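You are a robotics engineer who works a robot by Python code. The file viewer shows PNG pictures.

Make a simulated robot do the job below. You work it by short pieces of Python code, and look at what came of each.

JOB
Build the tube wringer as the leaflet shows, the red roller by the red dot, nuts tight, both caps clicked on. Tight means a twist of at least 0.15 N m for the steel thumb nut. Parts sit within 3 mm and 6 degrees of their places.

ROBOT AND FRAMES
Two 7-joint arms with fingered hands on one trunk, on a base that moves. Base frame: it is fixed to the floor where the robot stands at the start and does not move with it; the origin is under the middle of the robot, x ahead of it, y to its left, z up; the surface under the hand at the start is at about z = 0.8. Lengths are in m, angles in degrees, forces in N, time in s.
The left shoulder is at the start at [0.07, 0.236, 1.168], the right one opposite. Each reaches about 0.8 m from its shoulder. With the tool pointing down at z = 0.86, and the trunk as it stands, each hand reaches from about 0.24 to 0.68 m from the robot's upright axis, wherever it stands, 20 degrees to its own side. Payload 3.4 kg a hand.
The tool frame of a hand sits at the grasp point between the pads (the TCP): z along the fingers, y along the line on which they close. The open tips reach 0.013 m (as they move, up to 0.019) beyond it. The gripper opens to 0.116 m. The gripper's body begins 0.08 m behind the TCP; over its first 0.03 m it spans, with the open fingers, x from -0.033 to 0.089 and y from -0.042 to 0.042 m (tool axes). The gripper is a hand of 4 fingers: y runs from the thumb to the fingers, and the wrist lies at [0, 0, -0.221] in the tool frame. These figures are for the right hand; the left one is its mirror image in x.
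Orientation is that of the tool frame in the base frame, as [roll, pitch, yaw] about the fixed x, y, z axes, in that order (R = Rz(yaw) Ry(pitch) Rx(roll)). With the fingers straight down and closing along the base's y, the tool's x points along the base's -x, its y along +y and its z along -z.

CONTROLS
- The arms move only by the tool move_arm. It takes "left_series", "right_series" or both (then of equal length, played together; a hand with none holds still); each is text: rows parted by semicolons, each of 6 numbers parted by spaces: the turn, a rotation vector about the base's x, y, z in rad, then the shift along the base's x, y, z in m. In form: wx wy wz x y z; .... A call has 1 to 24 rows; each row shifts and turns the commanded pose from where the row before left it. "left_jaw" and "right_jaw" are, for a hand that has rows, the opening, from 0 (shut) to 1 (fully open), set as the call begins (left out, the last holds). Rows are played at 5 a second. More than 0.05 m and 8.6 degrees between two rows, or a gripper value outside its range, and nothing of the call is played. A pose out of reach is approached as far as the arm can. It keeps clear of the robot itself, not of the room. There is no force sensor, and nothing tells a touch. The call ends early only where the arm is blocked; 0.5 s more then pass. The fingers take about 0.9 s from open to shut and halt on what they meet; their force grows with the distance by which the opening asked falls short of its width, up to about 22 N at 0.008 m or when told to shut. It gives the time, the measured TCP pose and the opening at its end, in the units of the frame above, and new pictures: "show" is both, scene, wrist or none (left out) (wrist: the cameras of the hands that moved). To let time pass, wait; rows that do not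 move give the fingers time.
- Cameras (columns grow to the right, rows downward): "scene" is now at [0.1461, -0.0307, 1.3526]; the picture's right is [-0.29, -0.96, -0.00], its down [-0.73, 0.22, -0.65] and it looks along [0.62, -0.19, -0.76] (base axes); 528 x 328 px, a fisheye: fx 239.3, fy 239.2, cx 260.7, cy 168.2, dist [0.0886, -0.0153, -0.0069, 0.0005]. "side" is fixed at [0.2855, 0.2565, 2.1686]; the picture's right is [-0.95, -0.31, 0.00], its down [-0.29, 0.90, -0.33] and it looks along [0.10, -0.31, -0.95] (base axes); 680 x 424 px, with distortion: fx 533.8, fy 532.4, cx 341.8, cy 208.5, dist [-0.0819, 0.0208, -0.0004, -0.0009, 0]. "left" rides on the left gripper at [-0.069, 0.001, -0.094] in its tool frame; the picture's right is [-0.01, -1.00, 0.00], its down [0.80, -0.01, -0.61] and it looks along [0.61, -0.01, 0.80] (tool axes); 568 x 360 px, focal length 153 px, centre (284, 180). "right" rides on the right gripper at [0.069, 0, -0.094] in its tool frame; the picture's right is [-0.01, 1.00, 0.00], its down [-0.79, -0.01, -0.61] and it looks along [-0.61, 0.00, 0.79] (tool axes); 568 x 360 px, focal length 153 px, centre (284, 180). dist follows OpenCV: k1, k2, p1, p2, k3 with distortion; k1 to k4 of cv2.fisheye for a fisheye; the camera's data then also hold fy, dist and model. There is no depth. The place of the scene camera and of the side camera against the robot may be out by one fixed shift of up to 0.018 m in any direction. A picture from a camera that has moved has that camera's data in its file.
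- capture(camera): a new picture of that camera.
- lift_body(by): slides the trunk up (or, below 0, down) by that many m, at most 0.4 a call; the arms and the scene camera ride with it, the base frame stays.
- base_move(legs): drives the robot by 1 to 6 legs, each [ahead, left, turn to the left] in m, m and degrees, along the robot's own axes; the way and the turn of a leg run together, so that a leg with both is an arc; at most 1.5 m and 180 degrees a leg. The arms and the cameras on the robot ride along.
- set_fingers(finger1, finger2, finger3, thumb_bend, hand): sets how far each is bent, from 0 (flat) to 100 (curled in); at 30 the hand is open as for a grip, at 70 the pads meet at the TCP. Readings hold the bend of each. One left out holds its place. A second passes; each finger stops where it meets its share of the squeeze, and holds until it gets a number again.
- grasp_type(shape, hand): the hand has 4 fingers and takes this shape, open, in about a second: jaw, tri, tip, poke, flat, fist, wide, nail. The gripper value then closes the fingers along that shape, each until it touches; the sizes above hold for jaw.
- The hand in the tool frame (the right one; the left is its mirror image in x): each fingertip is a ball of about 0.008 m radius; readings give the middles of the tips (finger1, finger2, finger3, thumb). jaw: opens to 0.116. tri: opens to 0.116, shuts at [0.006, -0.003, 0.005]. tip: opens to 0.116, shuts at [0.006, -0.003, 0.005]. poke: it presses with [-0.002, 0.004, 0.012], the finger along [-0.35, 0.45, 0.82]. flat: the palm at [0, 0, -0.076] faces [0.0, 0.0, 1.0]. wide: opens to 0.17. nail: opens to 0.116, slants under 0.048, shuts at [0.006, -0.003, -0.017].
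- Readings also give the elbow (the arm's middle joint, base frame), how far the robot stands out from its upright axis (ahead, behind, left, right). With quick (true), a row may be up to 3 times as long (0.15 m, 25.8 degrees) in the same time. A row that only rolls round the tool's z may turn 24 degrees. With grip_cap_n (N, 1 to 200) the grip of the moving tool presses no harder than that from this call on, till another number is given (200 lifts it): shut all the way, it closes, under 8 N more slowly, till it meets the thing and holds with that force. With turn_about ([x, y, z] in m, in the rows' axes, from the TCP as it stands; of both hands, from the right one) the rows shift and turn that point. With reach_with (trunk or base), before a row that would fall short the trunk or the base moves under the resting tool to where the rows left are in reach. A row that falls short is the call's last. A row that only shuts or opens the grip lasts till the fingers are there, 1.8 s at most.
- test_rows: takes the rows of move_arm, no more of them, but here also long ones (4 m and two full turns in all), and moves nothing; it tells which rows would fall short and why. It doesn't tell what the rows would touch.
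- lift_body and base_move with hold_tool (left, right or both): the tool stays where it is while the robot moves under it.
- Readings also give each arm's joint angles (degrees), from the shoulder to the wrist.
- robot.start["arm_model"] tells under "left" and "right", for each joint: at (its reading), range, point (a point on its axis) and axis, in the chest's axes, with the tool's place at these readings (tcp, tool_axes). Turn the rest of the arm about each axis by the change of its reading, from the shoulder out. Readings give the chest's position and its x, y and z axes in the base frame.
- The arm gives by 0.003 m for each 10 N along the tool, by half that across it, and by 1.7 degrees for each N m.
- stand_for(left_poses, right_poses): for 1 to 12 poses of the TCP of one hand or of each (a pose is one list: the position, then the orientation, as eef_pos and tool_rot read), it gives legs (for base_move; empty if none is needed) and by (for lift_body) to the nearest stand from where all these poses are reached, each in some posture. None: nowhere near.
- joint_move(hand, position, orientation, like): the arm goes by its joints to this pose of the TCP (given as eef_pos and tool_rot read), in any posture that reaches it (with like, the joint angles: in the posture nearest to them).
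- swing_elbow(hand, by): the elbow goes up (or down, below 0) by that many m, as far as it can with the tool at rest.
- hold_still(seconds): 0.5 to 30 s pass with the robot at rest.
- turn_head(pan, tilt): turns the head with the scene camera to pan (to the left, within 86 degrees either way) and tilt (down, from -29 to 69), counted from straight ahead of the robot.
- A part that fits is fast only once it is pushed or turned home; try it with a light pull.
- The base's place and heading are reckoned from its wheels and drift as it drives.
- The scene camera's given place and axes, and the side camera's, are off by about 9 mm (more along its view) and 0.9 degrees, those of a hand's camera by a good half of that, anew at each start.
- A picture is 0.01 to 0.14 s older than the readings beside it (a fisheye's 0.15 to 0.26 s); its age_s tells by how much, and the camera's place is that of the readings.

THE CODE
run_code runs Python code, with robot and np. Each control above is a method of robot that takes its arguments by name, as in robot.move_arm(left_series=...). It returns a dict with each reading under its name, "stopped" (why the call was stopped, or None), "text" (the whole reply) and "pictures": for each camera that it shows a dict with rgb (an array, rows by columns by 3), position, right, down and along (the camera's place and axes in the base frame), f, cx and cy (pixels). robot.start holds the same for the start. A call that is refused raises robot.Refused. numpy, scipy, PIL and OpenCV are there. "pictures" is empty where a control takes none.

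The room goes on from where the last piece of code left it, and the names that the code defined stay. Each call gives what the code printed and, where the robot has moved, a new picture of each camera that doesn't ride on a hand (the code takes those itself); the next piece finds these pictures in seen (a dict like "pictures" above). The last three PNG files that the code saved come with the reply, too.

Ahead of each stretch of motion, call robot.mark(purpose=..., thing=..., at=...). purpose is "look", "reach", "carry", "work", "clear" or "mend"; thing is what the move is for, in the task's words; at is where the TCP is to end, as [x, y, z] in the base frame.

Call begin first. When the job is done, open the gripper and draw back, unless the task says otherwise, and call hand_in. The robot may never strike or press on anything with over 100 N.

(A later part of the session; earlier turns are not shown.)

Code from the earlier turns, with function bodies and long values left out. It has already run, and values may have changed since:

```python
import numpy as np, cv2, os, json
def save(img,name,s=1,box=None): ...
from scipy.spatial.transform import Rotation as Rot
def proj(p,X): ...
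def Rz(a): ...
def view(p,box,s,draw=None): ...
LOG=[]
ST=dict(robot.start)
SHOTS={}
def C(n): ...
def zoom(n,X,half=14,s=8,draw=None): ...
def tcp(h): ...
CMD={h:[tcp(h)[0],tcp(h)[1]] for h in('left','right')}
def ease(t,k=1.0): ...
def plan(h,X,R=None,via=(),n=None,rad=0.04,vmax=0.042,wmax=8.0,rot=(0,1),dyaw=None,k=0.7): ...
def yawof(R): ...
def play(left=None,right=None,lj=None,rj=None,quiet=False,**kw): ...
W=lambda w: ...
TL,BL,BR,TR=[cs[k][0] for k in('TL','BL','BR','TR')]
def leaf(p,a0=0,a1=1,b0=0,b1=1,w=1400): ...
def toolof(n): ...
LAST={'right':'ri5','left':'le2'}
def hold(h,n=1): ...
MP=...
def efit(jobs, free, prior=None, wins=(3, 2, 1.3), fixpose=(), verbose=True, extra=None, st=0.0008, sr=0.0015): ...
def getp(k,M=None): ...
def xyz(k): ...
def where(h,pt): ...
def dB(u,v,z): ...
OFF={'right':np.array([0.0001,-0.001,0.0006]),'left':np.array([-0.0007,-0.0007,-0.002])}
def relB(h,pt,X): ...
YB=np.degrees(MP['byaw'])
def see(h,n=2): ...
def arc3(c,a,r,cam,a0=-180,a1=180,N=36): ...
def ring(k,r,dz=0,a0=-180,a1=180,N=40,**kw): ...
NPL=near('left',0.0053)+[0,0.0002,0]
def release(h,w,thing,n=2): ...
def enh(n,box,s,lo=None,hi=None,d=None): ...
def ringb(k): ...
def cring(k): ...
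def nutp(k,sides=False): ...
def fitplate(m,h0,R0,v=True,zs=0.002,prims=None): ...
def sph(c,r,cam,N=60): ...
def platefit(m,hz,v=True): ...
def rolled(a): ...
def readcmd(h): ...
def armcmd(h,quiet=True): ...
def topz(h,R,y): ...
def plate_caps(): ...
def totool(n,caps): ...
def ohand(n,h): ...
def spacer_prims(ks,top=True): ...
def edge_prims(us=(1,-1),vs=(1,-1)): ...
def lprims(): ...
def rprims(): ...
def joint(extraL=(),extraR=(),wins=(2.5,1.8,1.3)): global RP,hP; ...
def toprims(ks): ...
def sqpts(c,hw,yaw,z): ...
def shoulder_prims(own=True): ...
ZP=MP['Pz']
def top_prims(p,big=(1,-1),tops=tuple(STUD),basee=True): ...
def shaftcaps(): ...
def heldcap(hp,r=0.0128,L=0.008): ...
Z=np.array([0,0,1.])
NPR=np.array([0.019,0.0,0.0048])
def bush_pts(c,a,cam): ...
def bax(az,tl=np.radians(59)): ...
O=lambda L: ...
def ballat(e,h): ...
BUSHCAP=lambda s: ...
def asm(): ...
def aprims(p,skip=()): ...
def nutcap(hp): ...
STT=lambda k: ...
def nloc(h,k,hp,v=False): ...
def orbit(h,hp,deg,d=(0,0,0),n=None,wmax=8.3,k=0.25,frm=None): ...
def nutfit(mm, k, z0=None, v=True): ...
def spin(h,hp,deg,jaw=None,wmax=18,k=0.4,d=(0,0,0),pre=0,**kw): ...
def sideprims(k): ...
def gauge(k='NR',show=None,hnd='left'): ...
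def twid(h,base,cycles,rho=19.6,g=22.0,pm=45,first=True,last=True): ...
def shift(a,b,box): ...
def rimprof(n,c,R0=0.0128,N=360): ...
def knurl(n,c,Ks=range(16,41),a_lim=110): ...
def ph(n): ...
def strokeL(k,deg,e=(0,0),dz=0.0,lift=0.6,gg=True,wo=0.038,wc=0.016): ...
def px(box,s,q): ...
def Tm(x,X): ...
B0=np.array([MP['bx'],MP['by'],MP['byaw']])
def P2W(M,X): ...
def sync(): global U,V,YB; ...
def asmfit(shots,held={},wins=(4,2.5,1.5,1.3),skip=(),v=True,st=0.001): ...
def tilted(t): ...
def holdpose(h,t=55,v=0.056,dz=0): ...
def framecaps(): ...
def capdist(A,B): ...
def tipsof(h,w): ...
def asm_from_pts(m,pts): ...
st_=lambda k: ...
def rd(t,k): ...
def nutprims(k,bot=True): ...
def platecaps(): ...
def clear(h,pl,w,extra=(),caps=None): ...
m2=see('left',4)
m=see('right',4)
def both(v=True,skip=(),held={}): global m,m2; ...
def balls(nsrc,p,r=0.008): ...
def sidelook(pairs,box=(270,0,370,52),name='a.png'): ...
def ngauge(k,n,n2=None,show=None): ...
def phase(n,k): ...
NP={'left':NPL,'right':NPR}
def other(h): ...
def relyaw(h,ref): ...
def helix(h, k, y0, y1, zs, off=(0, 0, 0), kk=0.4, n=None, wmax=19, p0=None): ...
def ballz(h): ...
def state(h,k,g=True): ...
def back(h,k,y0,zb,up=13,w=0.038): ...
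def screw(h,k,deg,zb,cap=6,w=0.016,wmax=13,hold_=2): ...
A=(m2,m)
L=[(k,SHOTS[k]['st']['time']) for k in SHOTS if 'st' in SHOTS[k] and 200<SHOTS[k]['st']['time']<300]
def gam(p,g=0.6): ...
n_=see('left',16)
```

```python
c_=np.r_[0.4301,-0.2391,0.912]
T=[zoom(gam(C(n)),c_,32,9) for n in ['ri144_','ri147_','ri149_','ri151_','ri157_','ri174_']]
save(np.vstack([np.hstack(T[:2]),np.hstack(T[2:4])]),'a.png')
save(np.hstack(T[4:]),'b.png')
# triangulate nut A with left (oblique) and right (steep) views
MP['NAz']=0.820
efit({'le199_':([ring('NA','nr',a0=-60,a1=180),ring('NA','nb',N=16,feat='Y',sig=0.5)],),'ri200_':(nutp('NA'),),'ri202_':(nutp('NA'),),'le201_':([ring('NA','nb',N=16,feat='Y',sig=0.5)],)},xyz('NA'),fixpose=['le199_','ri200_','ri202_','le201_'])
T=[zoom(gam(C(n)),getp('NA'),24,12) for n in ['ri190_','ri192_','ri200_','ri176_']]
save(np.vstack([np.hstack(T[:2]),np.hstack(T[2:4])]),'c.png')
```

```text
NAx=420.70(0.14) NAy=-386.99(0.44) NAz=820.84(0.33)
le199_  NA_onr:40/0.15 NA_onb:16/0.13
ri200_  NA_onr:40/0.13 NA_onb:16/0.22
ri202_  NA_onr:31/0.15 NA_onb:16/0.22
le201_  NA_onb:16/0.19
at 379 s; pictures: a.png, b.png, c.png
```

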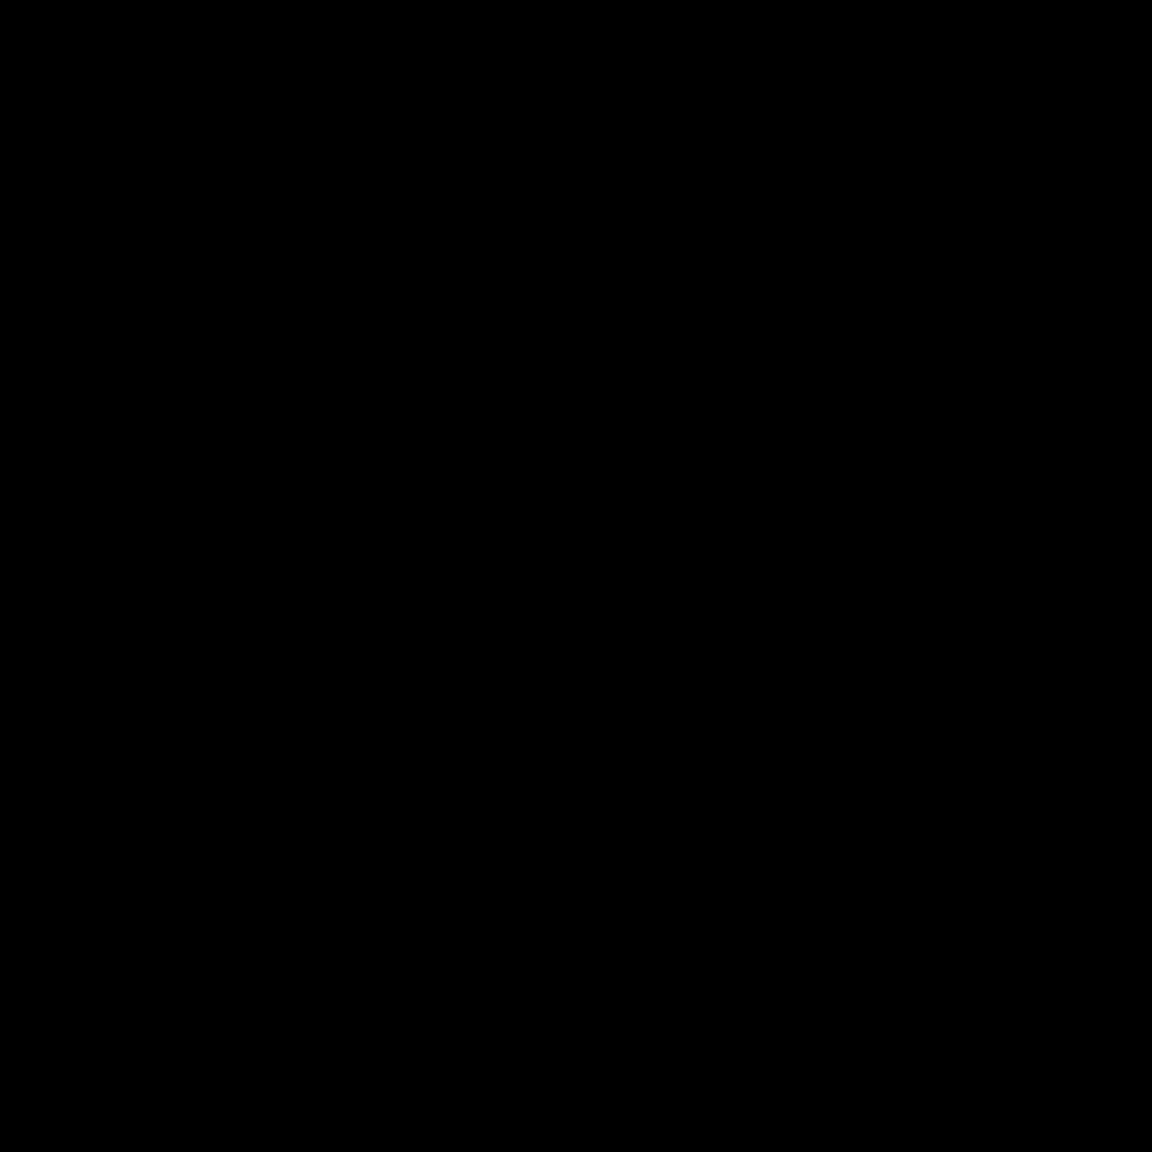

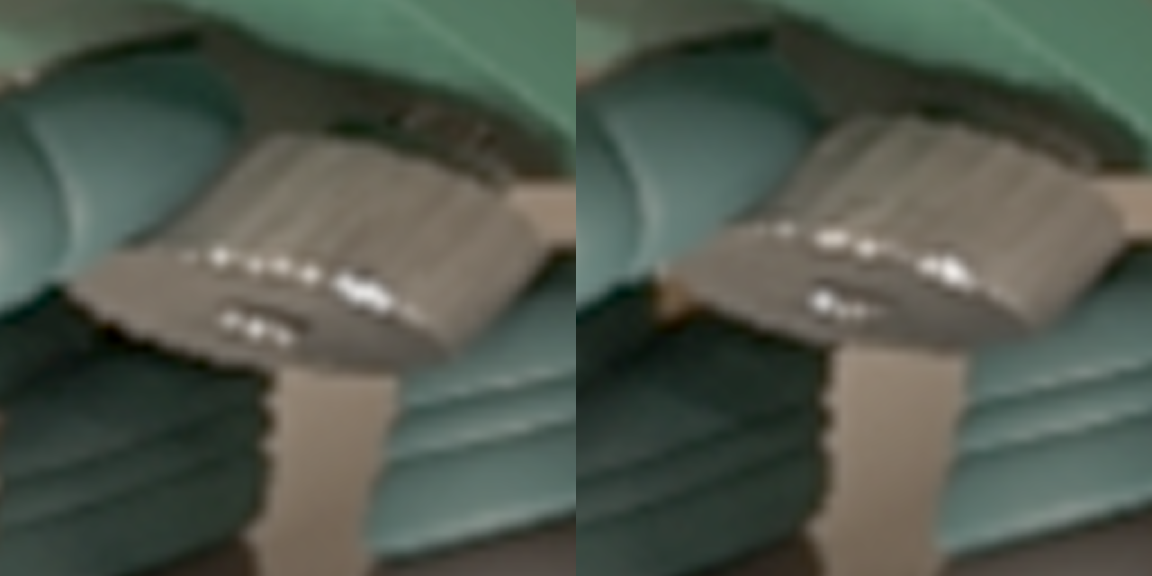

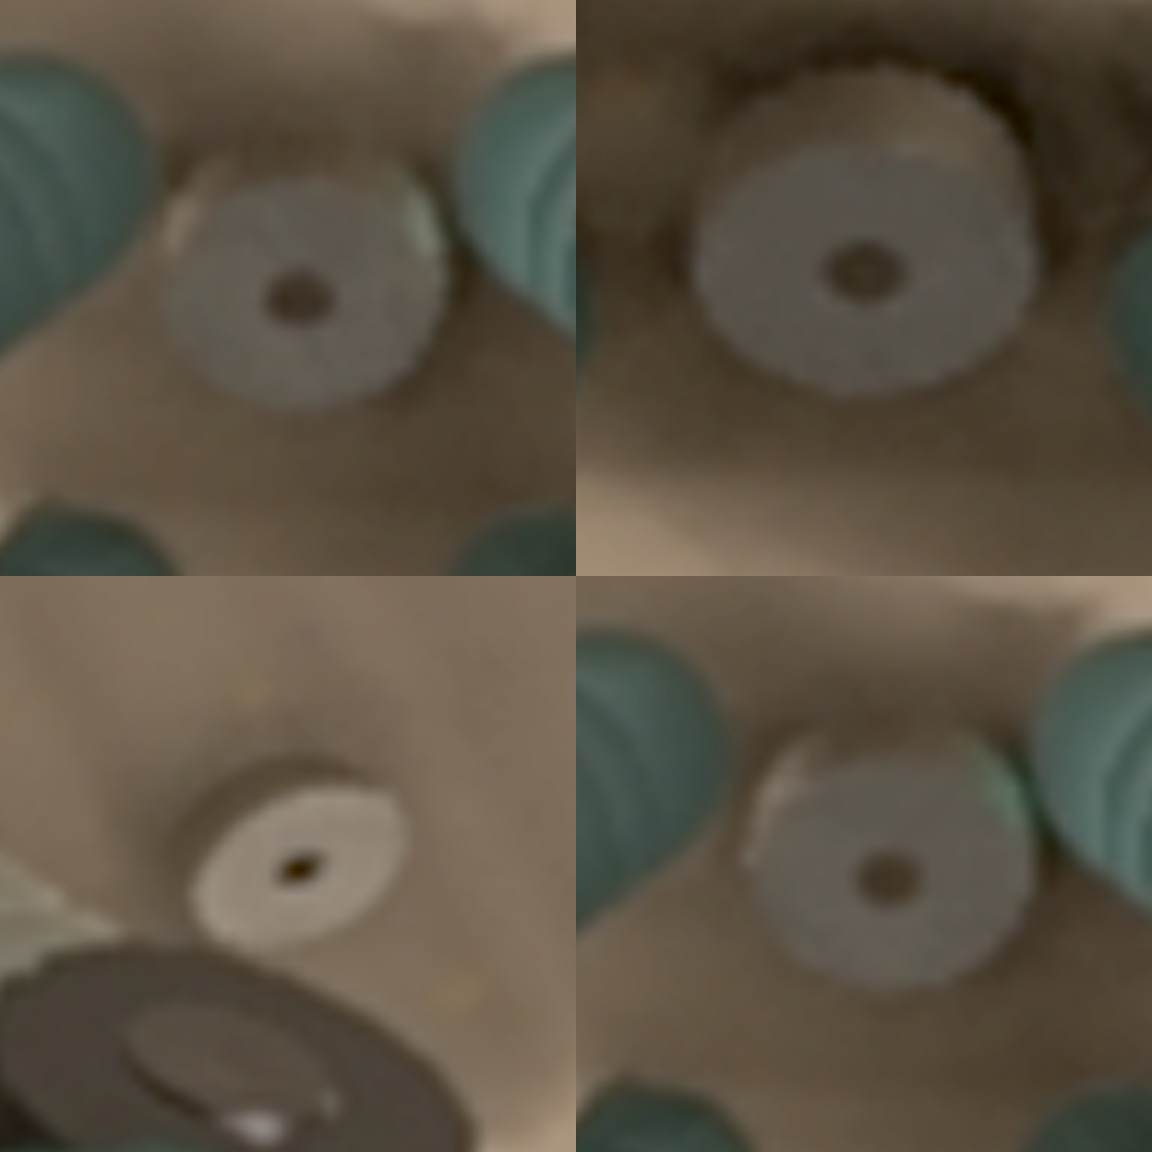

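```python
def strong(n,X,half,s,lo=5,hi=90,g=0.8,draw=None):
    p=dict(C(n)); p['rgb']=(np.clip((p['rgb'].astype(float)-lo)/(hi-lo),0,1)**g*255).astype(np.uint8); return zoom(p,X,half,s,draw)
c_=np.r_[0.4301,-0.2391,0.902]
T=[strong(n,c_,30,10) for n in ['ri158_','ri160_','ri174_','ri181_']]
save(np.vstack([np.hstack(T[:2]),np.hstack(T[2:4])]),'a.png')
Lc=(TL+TR+BL+BR)/4; best=[]
for n in SHOTS:
    p=C(n); P7=(1-0.55)*((0.7)*TL+0.3*TR)+0.55*(0.7*BL+0.3*BR); d=P7-p['position']
    if d@p['along']<0.05: continue
    uv=proj(p,P7)[0]
    if not(10<uv[0]<p['rgb'].shape[1]-10 and 10<uv[1]<p['rgb'].shape[0]-100): continue
    a=np.linalg.norm(proj(p,P7+0.01*(TR-TL)/0.42)[0]-uv); b=np.linalg.norm(proj(p,P7+0.01*(BL-TL)/0.297)[0]-uv); best.append((round(min(a,b),1),n))
best.sort(reverse=True); print(best[:12])
T=[leaf(C(n),0.0,0.6,0.35,0.75,w=900) for _,n in best[:3]]; save(np.vstack(T),'b.png')
```

```text
[(np.float64(14.0), 'le067_'), (np.float64(11.8), 'le066_'), (np.float64(10.6), 'le068_'), (np.float64(6.8), 'ri138_'), (np.float64(6.2), 'ri136_'), (np.float64(6.2), 'ri135_'), (np.float64(5.1), 'ri109_'), (np.float64(3.4), 'siM1'), (np.float64(3.4), 'si5'), (np.float64(3.4), 'si1'), (np.float64(3.4), 'si0'), (np.float64(3.4), 'scM1')]
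at 379 s; pictures: a.png, b.png
```

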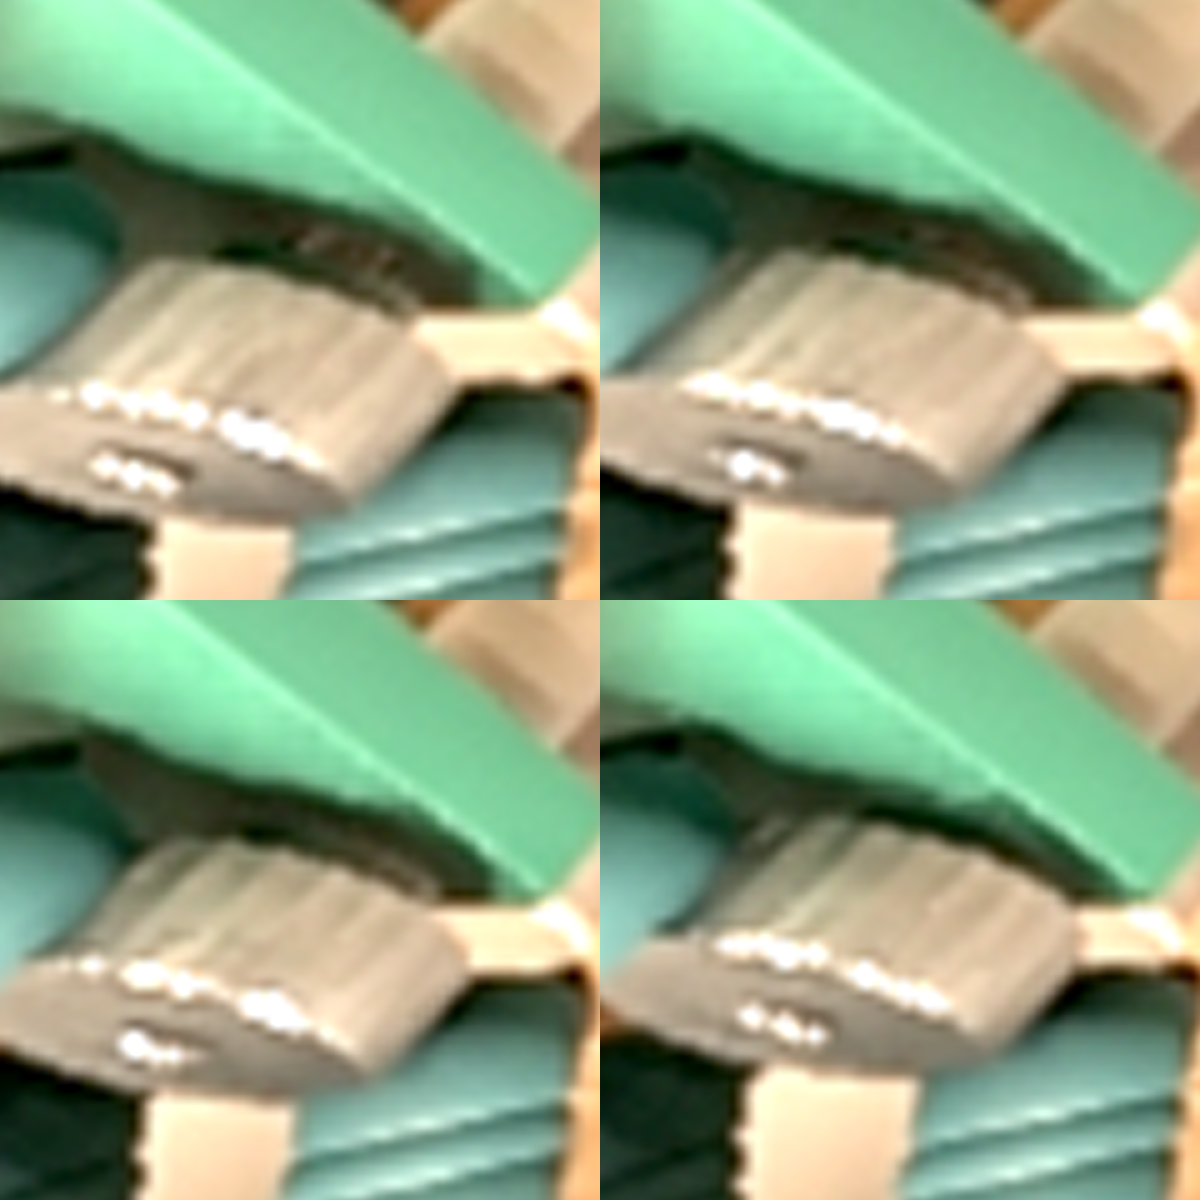

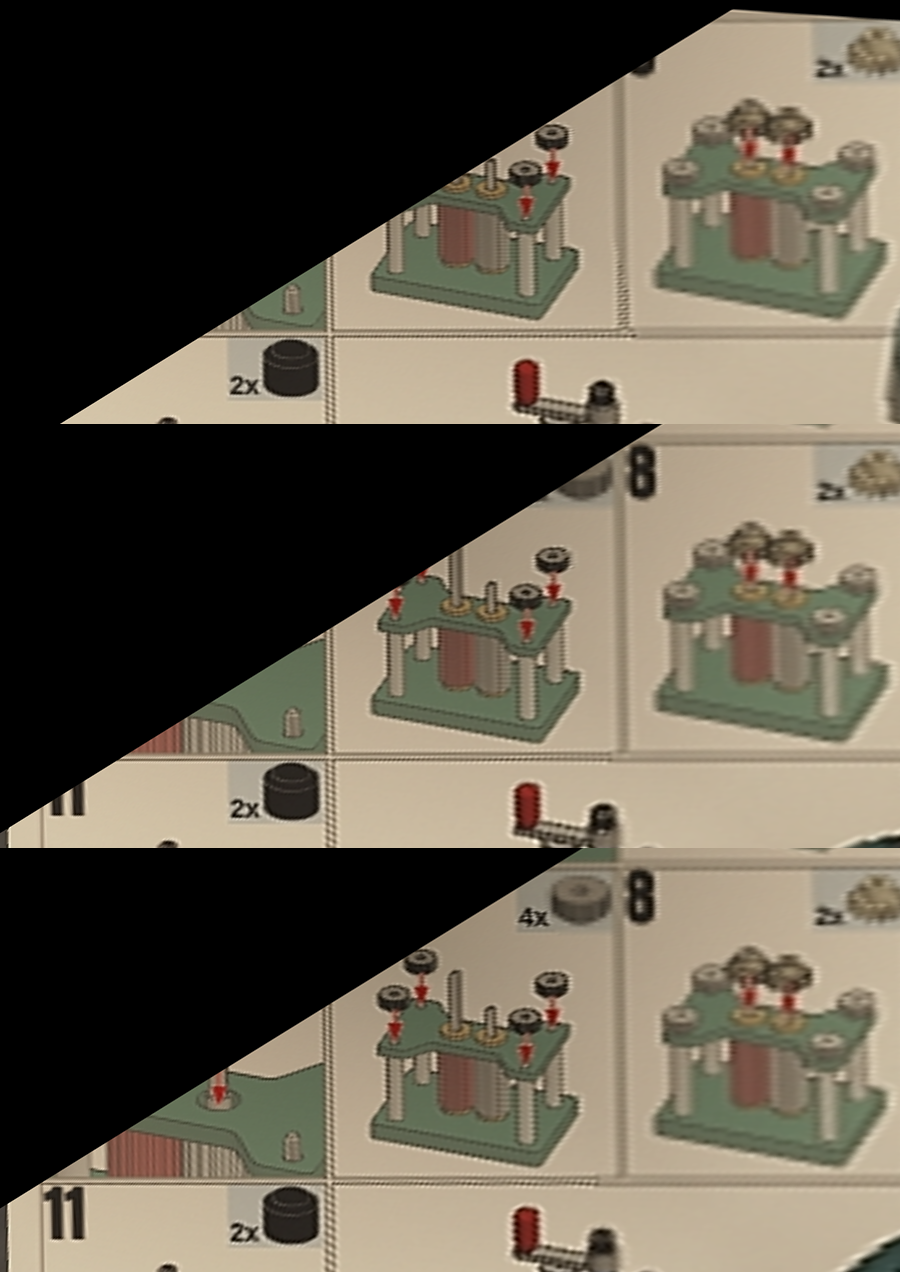

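```python
cur=(MP['bx'],MP['by'],MP['byaw'])
def withframe(fr):
    MP['bx'],MP['by'],MP['byaw']=map(float,fr)
    import io,contextlib
    with contextlib.redirect_stdout(io.StringIO()): sync()
withframe(B0); T=[]
for n,nt in(('ri158_',0.0165),('ri174_',0.0151),('ri178_',0.01373),('ri181_',0.0129)):
    cam=C(n)['position']; S=STT('NR'); MP['nt']=nt; MP.update(nox=0.,noy=0.,nh=0.009)
    pr=nutprims('NR'); efit({n:([pr[0],pr[3]],(),ohand(n,'left') if 0 else ())},['nt','nh'],fixpose=[n],wins=(1.5,1.3),verbose=False); print(n,round(MP['nt']*1000,2),round(MP['nh']*1000,2),'elev %.1f'%np.degrees(np.arctan2(cam[2]-S[2],np.linalg.norm((cam-S)[:2]))))
    c=lambda z:np.r_[S[:2],ZP+z]
    T.append(strong(n,c(0.004),24,13,lo=3,hi=60,draw=[(arc3(c(MP['nt']-0.012),Z,0.007,cam,90,270,12),(255,0,0)),(arc3(c(0),Z,0.00366,cam,N=14),(255,255,0)),(arc3(c(MP['nt']-MP['nh']),Z,0.0128,cam,90,270,12),(0,0,255))]))
save(np.vstack([np.hstack(T[:2]),np.hstack(T[2:4])]),'a.png')
withframe(cur)
T=[]
for n in ['le191_','le193_','le199_','le201_']:
    q={'le191_':(329,36),'le193_':(318,28),'le199_':(318,28),'le201_':(317,28)}[n]; p=gam(SHOTS[n],0.7)
    q={'le191_':(312,38),'le193_':(318,32)}.get(n,q); T.append(view(p,(q[0]-24,q[1]-22,q[0]+24,q[1]+26),13))
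save(np.vstack([np.hstack(T[:2]),np.hstack(T[2:4])]),'b.png')
```

```text
ri158_ 16.29 9.08 elev 15.5
ri174_ 15.1 9.14 elev 15.6
ri178_ 13.69 9.03 elev 15.6
ri181_ 12.88 9.06 elev 15.5
at 379 s; pictures: a.png, b.png
```

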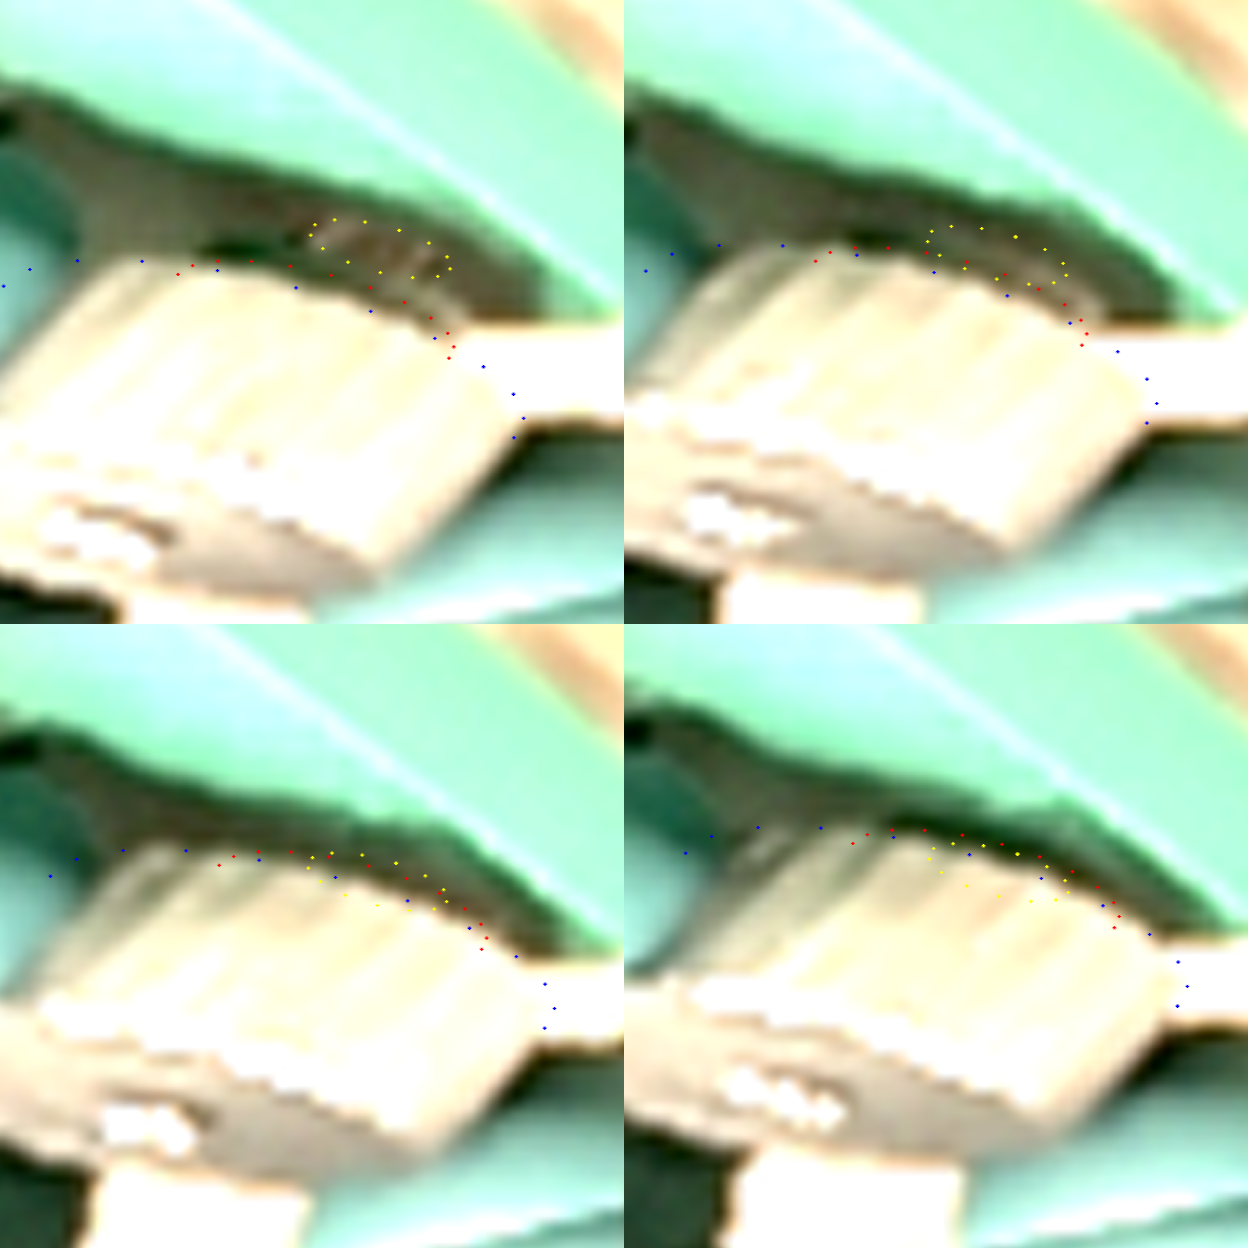

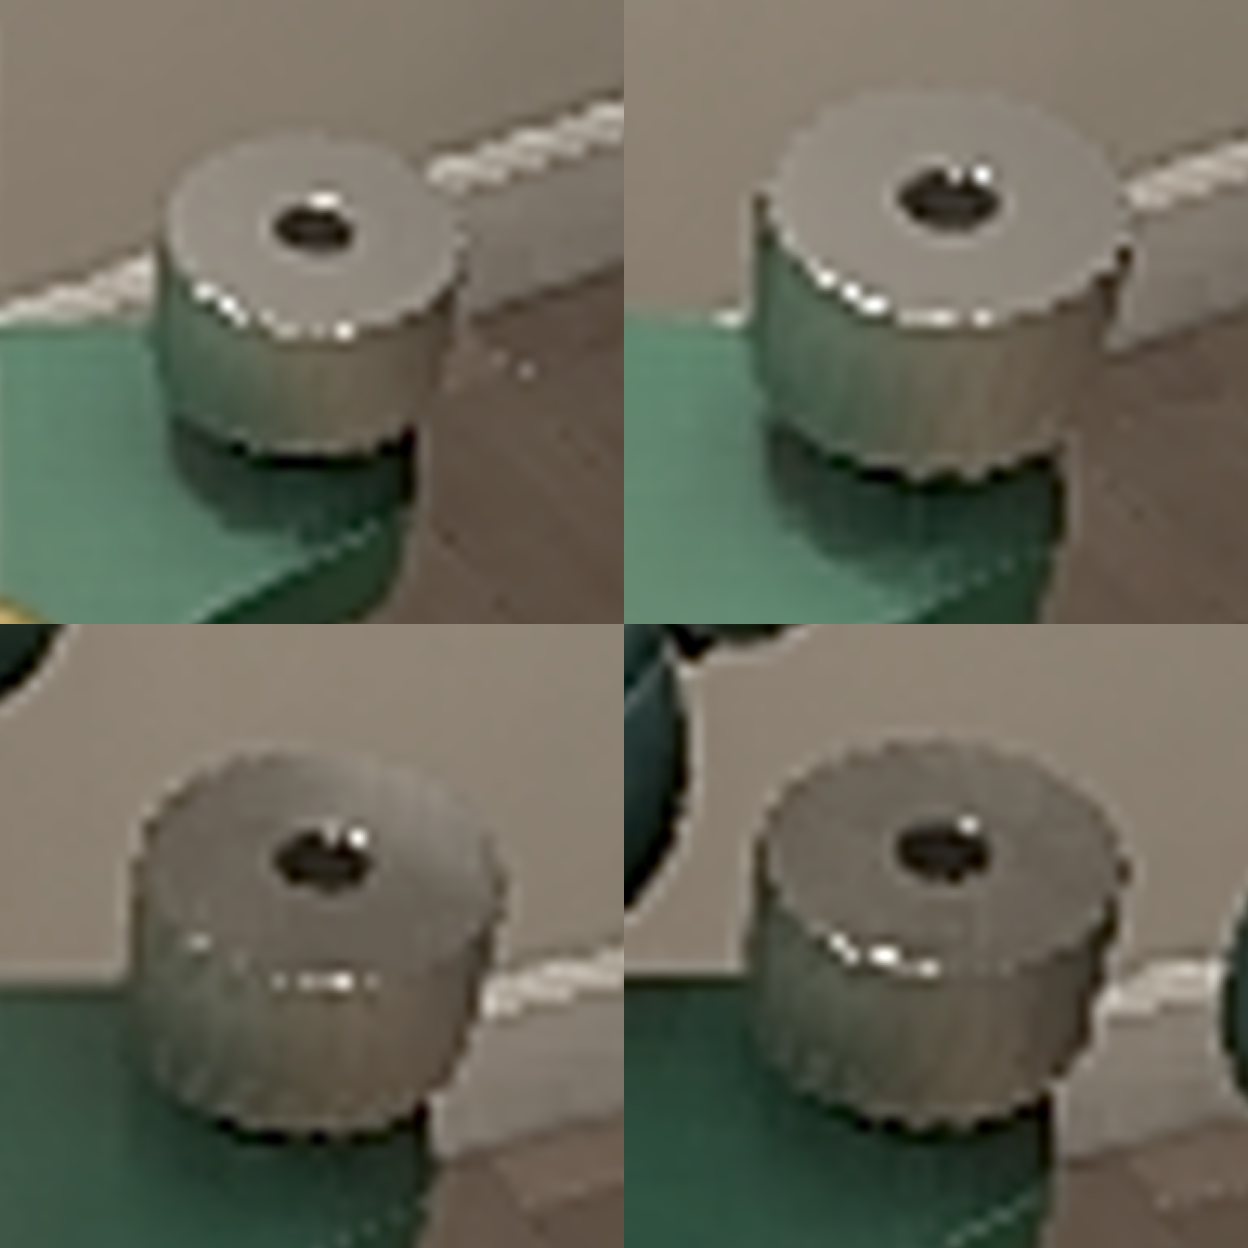

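```python
MP['nt']=0.0125
back('right','NR',205,6.3,up=17); state('right','NR',g=False); A=(m2,m); p0=phase(m,'NR'); print('phase',p0)
e=where('right',NPR)-STT('NR')
play(right=plan('right',CMD['right'][0]-np.r_[0.7*e[:2],0],n=1),rj=W(0.012),grip_cap_n=200)
state('right','NR',g=False); print('phase',phase(m,'NR'),ST['right_fingertips'])
sidelook([A,(m2,m)]); save(np.hstack([zoom(A[1],STT('NR'),35,9),zoom(m,STT('NR'),35,9)]),'b.png')
```

```text
["right joints allow a turn about the tool's z of: [170.0, -180.0]"]
frame: shift [-8.8 22.5] turn -20.3
off [-0.5 -2.4  1.1] [ 0.3 -1.2  3.1]
  rel [0.3 0.2] ball 10.1 tips y [ 27.5  27.4 -25.6 -27.1] x [19.4 19.5]
phase (np.float64(7.1), 24)
["right joints allow a turn about the tool's z of: [170.0, -180.0]"]
right t=382.1 [ 0.388  -0.1986  0.9183] yaw 169.6 err mm [-0.6 -5.6  9.6] deg [-0.3 -0.7 -0.5] w 0.0136 q [76, 37, -86, 141, -101, 96, 9] chest z 1.1692
frame: shift [-7.9 22.8] turn -20.6
off [-0.6 -3.7  0.7] [ 0.  -5.8 10.5]
  rel [ 2.3 -4.9] ball 23.6 tips y [ 2.6 -0.7 -7.9 -5.7] x [19.1 18.7]
phase (np.float64(13.9), 16) [[0.0191, 0.0026, -0.004], [-0.0193, -0.0007, -0.0013], [-0.0186, -0.0079, 0.0036], [0.0187, -0.0057, 0.0003]]
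at 382 s; pictures: scene, side, a.png, b.png
```

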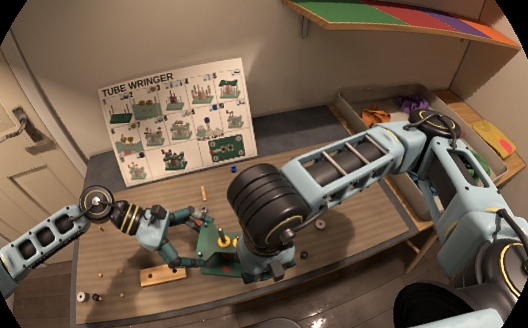

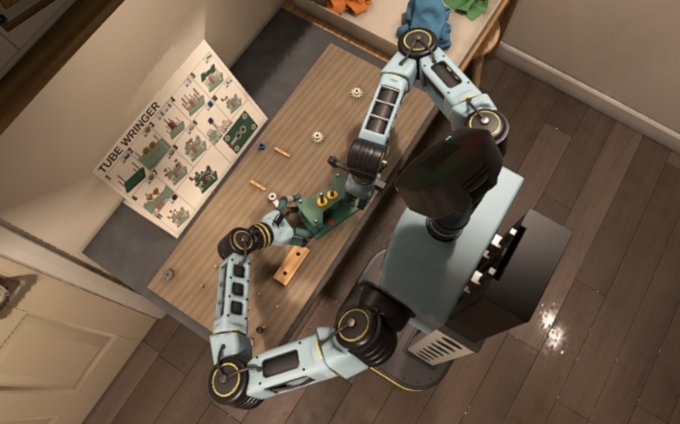

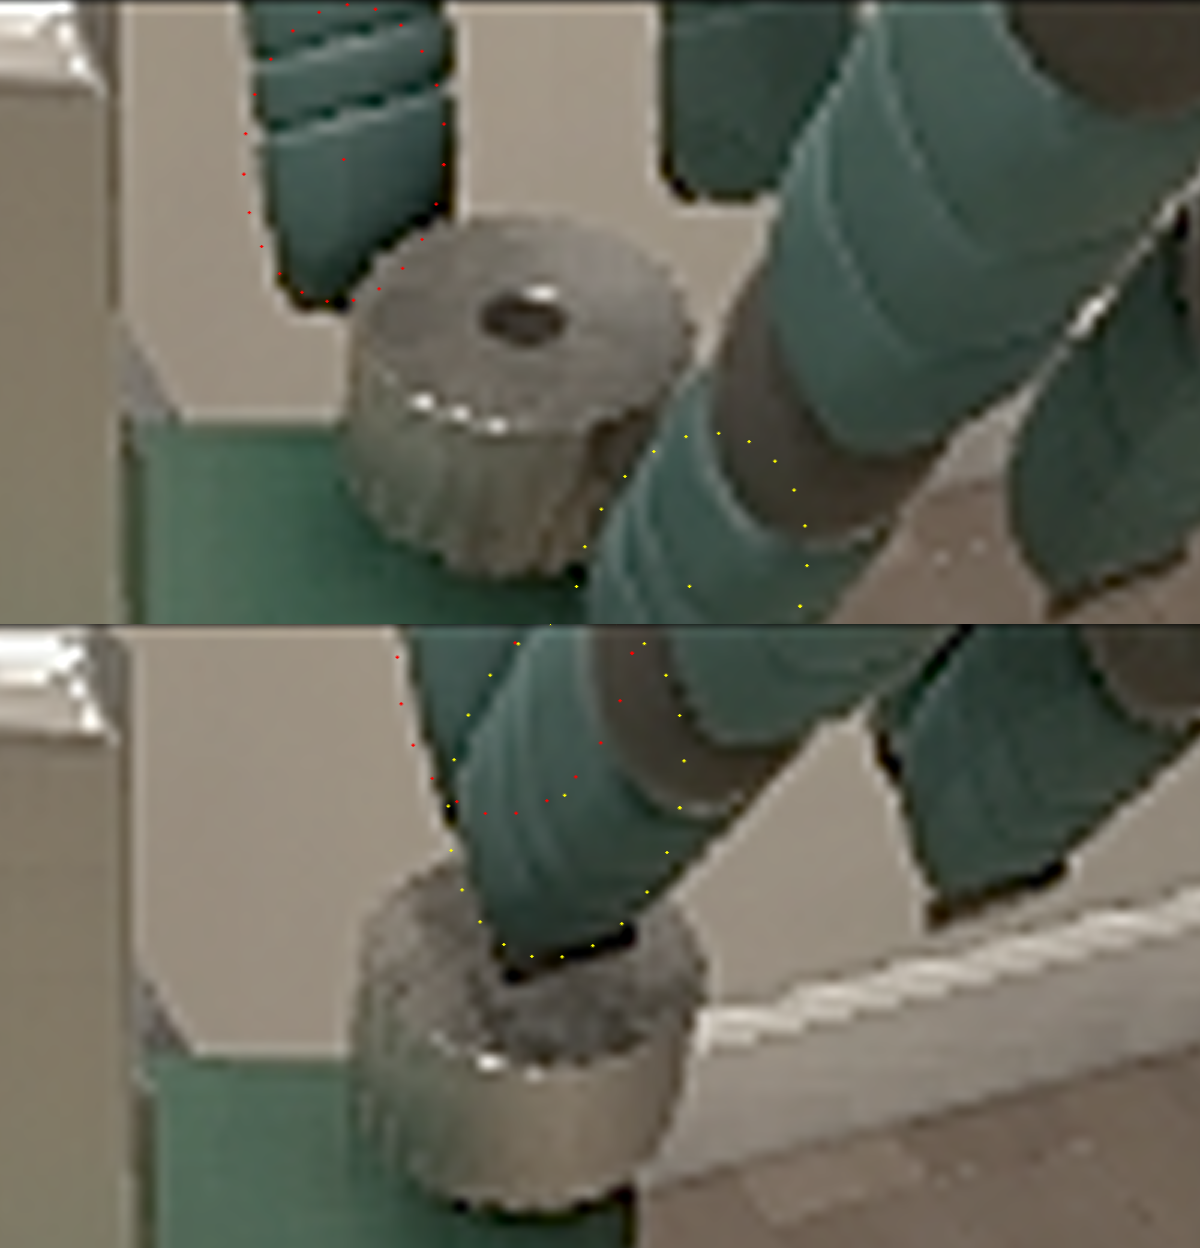

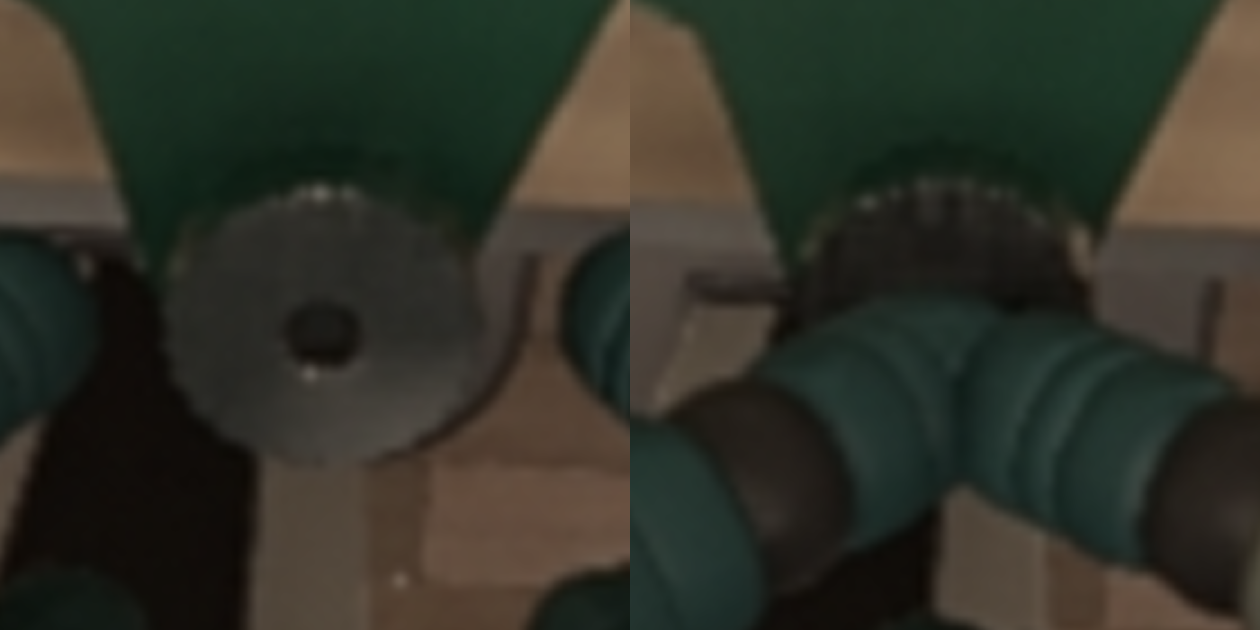

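```python
print((1000*(armcmd('right')-CMD['right'][0])).round(1),(1000*(armcmd('left')-CMD['left'][0])).round(1))
print(robot.start['arm_model']['right'])
for i,(a,t) in enumerate(LOG):
    if rd(t,'time')<356: continue
    s='%d t=%.1f '%(i,rd(t,'time'))+' '.join('%s=%s'%(k[:7],round(v*116,1) if 'jaw' in k else (len(v.split(';')) if isinstance(v,str) else v)) for k,v in a.items())
    h='right'; s+=' | %s rot %s y=%s z=%s chest %s q %s'%(rd(t,h+'_eef_pos'),rd(t,h+'_tool_rot'),[round(f[1]*1000,1) for f in rd(t,h+'_fingertips')],[round(f[2]*1000,1) for f in rd(t,h+'_fingertips')],rd(t,'chest position'),rd(t,'right_joint angles'))
    print(s)
print(CMD['right'][0],yawof(CMD['right'][1]))
```

```text
[ 0.3 -0.9  1.9] [-0.2 -1.8 -0.3]
{'at': [22.45, 111.2, -3.15, 115.84, -63.22, 98.87, 113.1], 'range': [[-66.0, 170.0], [-23.0, 147.0], [-147.0, 147.0], [2.0, 144.0], [-164.0, 164.0], [-115.0, 115.0], [-172.0, 172.0]], 'point': [[0.0674, -0.1671, 0.0005], [0.0674, -0.234, 0.0007], [0.056, -0.3104, 0.0282], [0.0564, -0.4893, 0.1021], [0.1527, -0.4759, 0.1301], [0.3401, -0.3957, 0.1624], [0.3403, -0.3958, 0.1074]], 'axis': [[0.0, -1.0, 0.0018], [-0.9234, -0.0007, -0.3839], [-0.1389, -0.9317, 0.3357], [-0.3066, 0.3627, 0.88], [0.908, 0.3887, 0.1562], [-0.393, 0.9195, -0.0039], [0.0034, -0.0028, -1.0]], 'slides': [False, False, False, False, False, False, False], 'tcp': [0.3409, -0.3963, -0.0591], 'tool_axes': [[-1.0, -0.0007, -0.0034], [-0.0006, 1.0, -0.0028], [0.0034, -0.0028, -1.0]]}
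138 t=359.6 left_se=14 right_s=14 left_ja=114.0 right_j=40.0 | [0.3877, -0.2087, 0.9275] rot [-179.9, 0.4, 32.9] y=[27.7, 28.4, -28.2, -28.1] z=[5.5, 5.1, 4.6, 5.1] chest [0.1551, -0.0581, 1.168] q [81.3, 40.8, -87.6, 142.3, -96.3, 93.4, -35.5]
139 t=360.7 left_se=4 right_s=4 | [0.3872, -0.2097, 0.914] rot [-180.0, 0.4, 33.0] y=[27.7, 28.4, -28.2, -28.1] z=[5.5, 5.1, 4.6, 5.1] chest [0.1551, -0.058, 1.168] q [80.0, 40.7, -89.5, 142.0, -99.1, 92.6, -35.7]
140 t=362.7 grip_ca=200 left_se=1 right_s=1 left_ja=76.0 right_j=16.0 | [0.3874, -0.2072, 0.9187] rot [-179.9, -0.4, 32.9] y=[16.5, 15.4, -15.1, -17.4] z=[3.8, 4.3, 3.7, 3.7] chest [0.1533, -0.0572, 1.1683] q [80.3, 41.2, -88.7, 142.5, -98.8, 92.3, -35.7]
141 t=364.0 right_s=3 right_j=34.0 | [0.3885, -0.2086, 0.9131] rot [-180.0, 0.1, 32.9] y=[25.8, 25.3, -25.4, -24.8] z=[4.8, 3.8, 3.6, 4.3] chest [0.1546, -0.0571, 1.1686] q [79.9, 40.9, -89.6, 142.1, -99.6, 92.3, -35.7]
142 t=365.9 grip_ca=10 right_s=1 right_j=18.0 | [0.3888, -0.2078, 0.9178] rot [-179.8, -0.4, 32.8] y=[10.3, 7.7, -8.8, -13.2] z=[1.6, 1.8, 1.9, 2.3] chest [0.1541, -0.0568, 1.1687] q [80.3, 41.2, -88.9, 142.4, -99.1, 92.3, -35.6]
143 t=370.2 right_s=18 | [0.4061, -0.1787, 0.92] rot [-179.5, -0.6, -94.3] y=[14.7, 14.3, -13.8, -16.2] z=[4.0, 3.9, 4.2, 3.4] chest [0.1546, -0.0574, 1.1704] q [74.0, 31.7, -83.8, 135.7, -101.7, 98.6, 92.9]
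144 t=373.8 quick=True right_s=15 right_j=38.0 | [0.4187, -0.2137, 0.9124] rot [179.8, 0.4, 125.2] y=[27.1, 26.2, -26.8, -25.9] z=[5.2, 5.3, 4.1, 5.4] chest [0.1552, -0.0578, 1.1715] q [82.7, 40.7, -91.8, 136.5, -99.0, 89.7, -133.0]
145 t=378.8 quick=True grip_ca=7 right_s=22 right_j=16.0 | [0.4103, -0.1765, 0.9189] rot [-179.7, -0.2, -99.9] y=[14.3, 13.7, -12.3, -14.3] z=[2.8, 3.6, 4.2, 3.8] chest [0.1553, -0.0576, 1.1686] q [71.7, 31.3, -81.5, 134.6, -102.4, 100.3, 97.2]
146 t=380.9 quick=True right_s=7 right_j=38.0 | [0.3885, -0.1942, 0.9116] rot [179.7, 0.1, -9.7] y=[27.5, 27.4, -25.6, -27.1] z=[4.2, 4.9, 4.3, 3.9] chest [0.1556, -0.0573, 1.1678] q [75.4, 36.8, -86.8, 140.3, -101.7, 95.5, 8.7]
147 t=382.1 grip_ca=200 right_s=1 right_j=12.0 | [0.388, -0.1986, 0.9183] rot [179.8, -0.7, -10.4] y=[2.6, -0.7, -7.9, -5.7] z=[-4.0, -1.3, 3.6, 0.3] chest [0.1542, -0.06, 1.1692] q [76.1, 37.3, -85.8, 141.0, -100.9, 96.2, 9.2]
[ 0.3886 -0.193   0.9087] 170.07557871988115
at 382 s; pictures: scene, side
```

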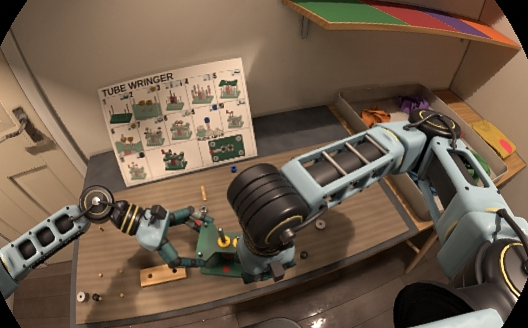

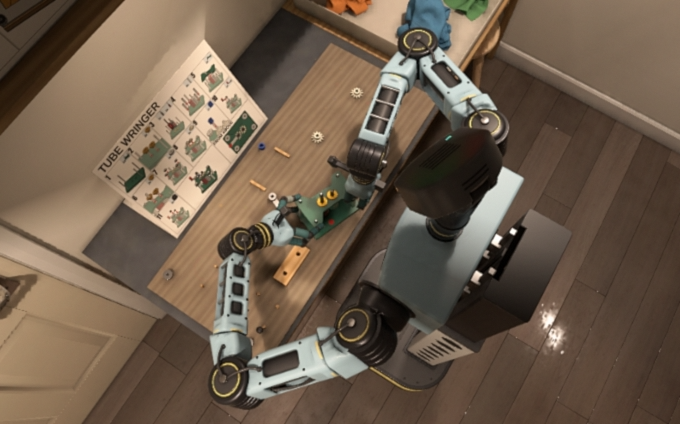

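```python
CMD['right'][0]=CMD['right'][0]+[0.0002,-0.0004,0.0015]; CMD['left'][0]=CMD['left'][0]+[-0.0002,-0.0017,-0.0002]
def cmdball(h): c,R=CMD[h]; return ((c+R@NP[h])[2]-ZP)*1000
def setball(h,k,z,off=(0,0)):
    R=CMD[h][1]; return np.r_[STT(k)[:2]-np.array(off)[:2],ZP+z/1000]-R@NP[h]
robot.mark(purpose='work',thing='thumb nut (tighten)',at=setball('right','NR',18).tolist())
play(right=plan('right',setball('right','NR',23.5),n=3,k=0.3),quiet=True)
play(right=hold('right',2),rj=W(0.012),grip_cap_n=7,quiet=True)
e=state('right','NR',g=False); print(phase(m,'NR'))
sidelook([(m2,m)]); save(zoom(m,STT('NR'),35,12),'b.png')
```

```text
["right joints allow a turn about the tool's z of: [160.0, -180.0]"]
["right joints allow a turn about the tool's z of: [160.0, -180.0]"]
frame: shift [-7.8 22.2] turn -20.0
off [ 0.1 -1.2  0.5] [ 0.8 -0.4  0. ]
  rel [-0.1  0.8] ball 23.1 tips y [ 14.   14.4 -14.2 -14.2] x [18.6 19.2]
(np.float64(9.4), 20)
at 384 s; pictures: scene, side, a.png, b.png
```

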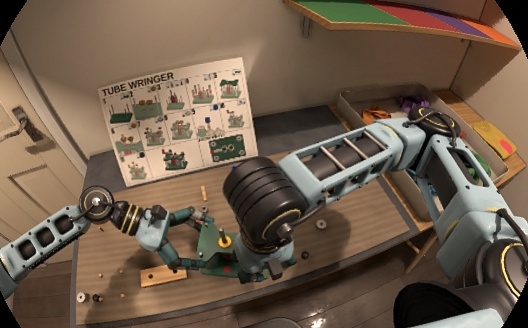

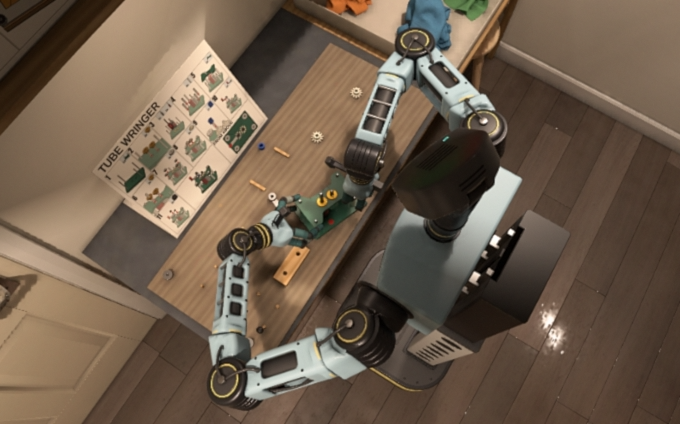

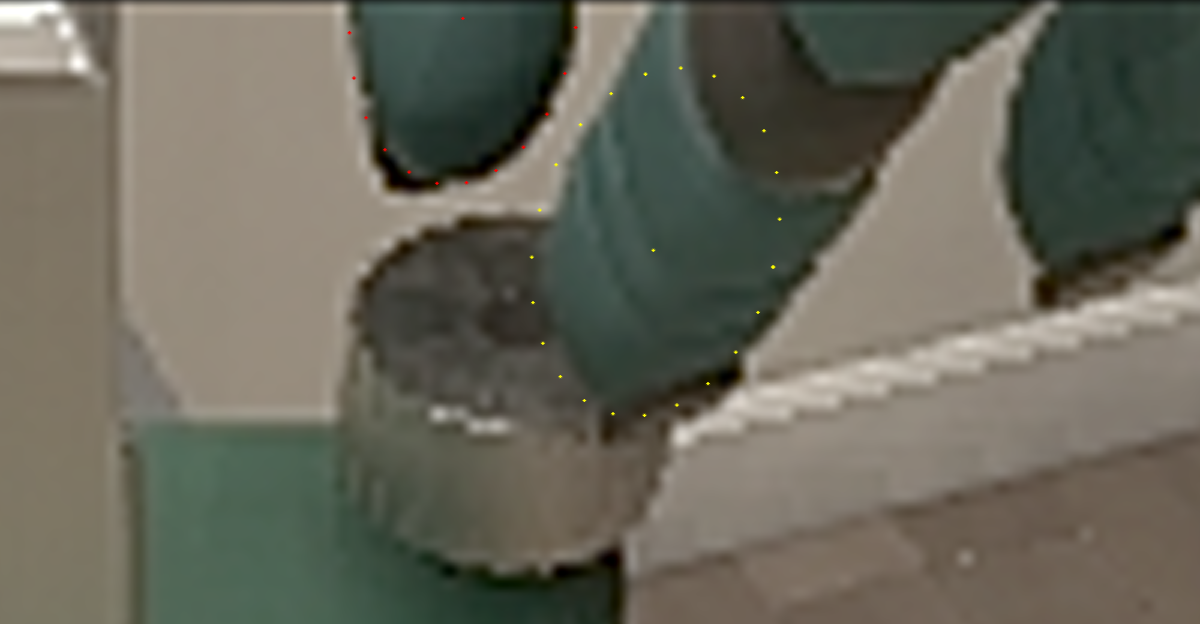

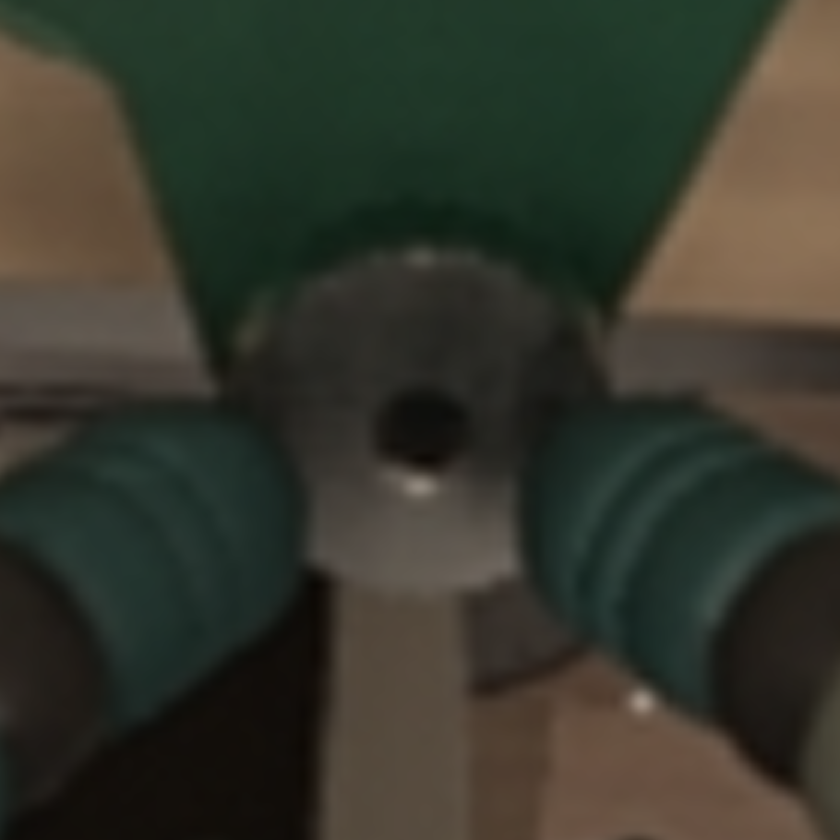

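```python
def yawerr(h):
    R=toolof(LAST[h])[1]; Rm=tcp(h)[1]; return 'rot err cam %s read %s'%(np.degrees(Rot.from_matrix(R@CMD[h][1].T).as_rotvec()).round(2),np.degrees(Rot.from_matrix(Rm@CMD[h][1].T).as_rotvec()).round(2))
print(yawerr('right'))
play(right=plan('right',CMD['right'][0]+dB(0,-0.5,6-cmdball('right')),n=5,k=0.3),quiet=True)
state('right','NR',g=False); print(yawerr('right'),phase(m,'NR')); A=(m2,m)
F=np.array(ST['right_fingertips'])[[0,3],1]*1000
if np.all(np.abs(np.abs(F)-15)<4) and ballz('right')>15:
    play(right=orbit('right',NPR,-67.5,(0,0,0),wmax=7),quiet=True)
    state('right','NR',g=False); print(yawerr('right'),phase(m,'NR'),ST['right_fingertips'])
sidelook([A,(m2,m)]); save(np.hstack([zoom(A[1],STT('NR'),35,9),zoom(m,STT('NR'),35,9)]),'b.png')
```

```text
rot err cam [-0.15  0.24 -0.06] read [-0.06  0.21 -0.08]
["right joints allow a turn about the tool's z of: [170.0, -180.0]"]
frame: shift [-7.8 22.6] turn -19.7
off [0.2 0.2 0. ] [ 0.7 -0.8  2.9]
  rel [-0.1 -0.2] ball 8.8 tips y [ 18.2  14.4 -14.2 -17.3] x [18.5 19. ]
rot err cam [-0.02 -0.12  0.03] read [-0.05 -0.3   0.02] (np.float64(9.4), 34)
at 388 s; pictures: scene, side, a.png, b.png
```

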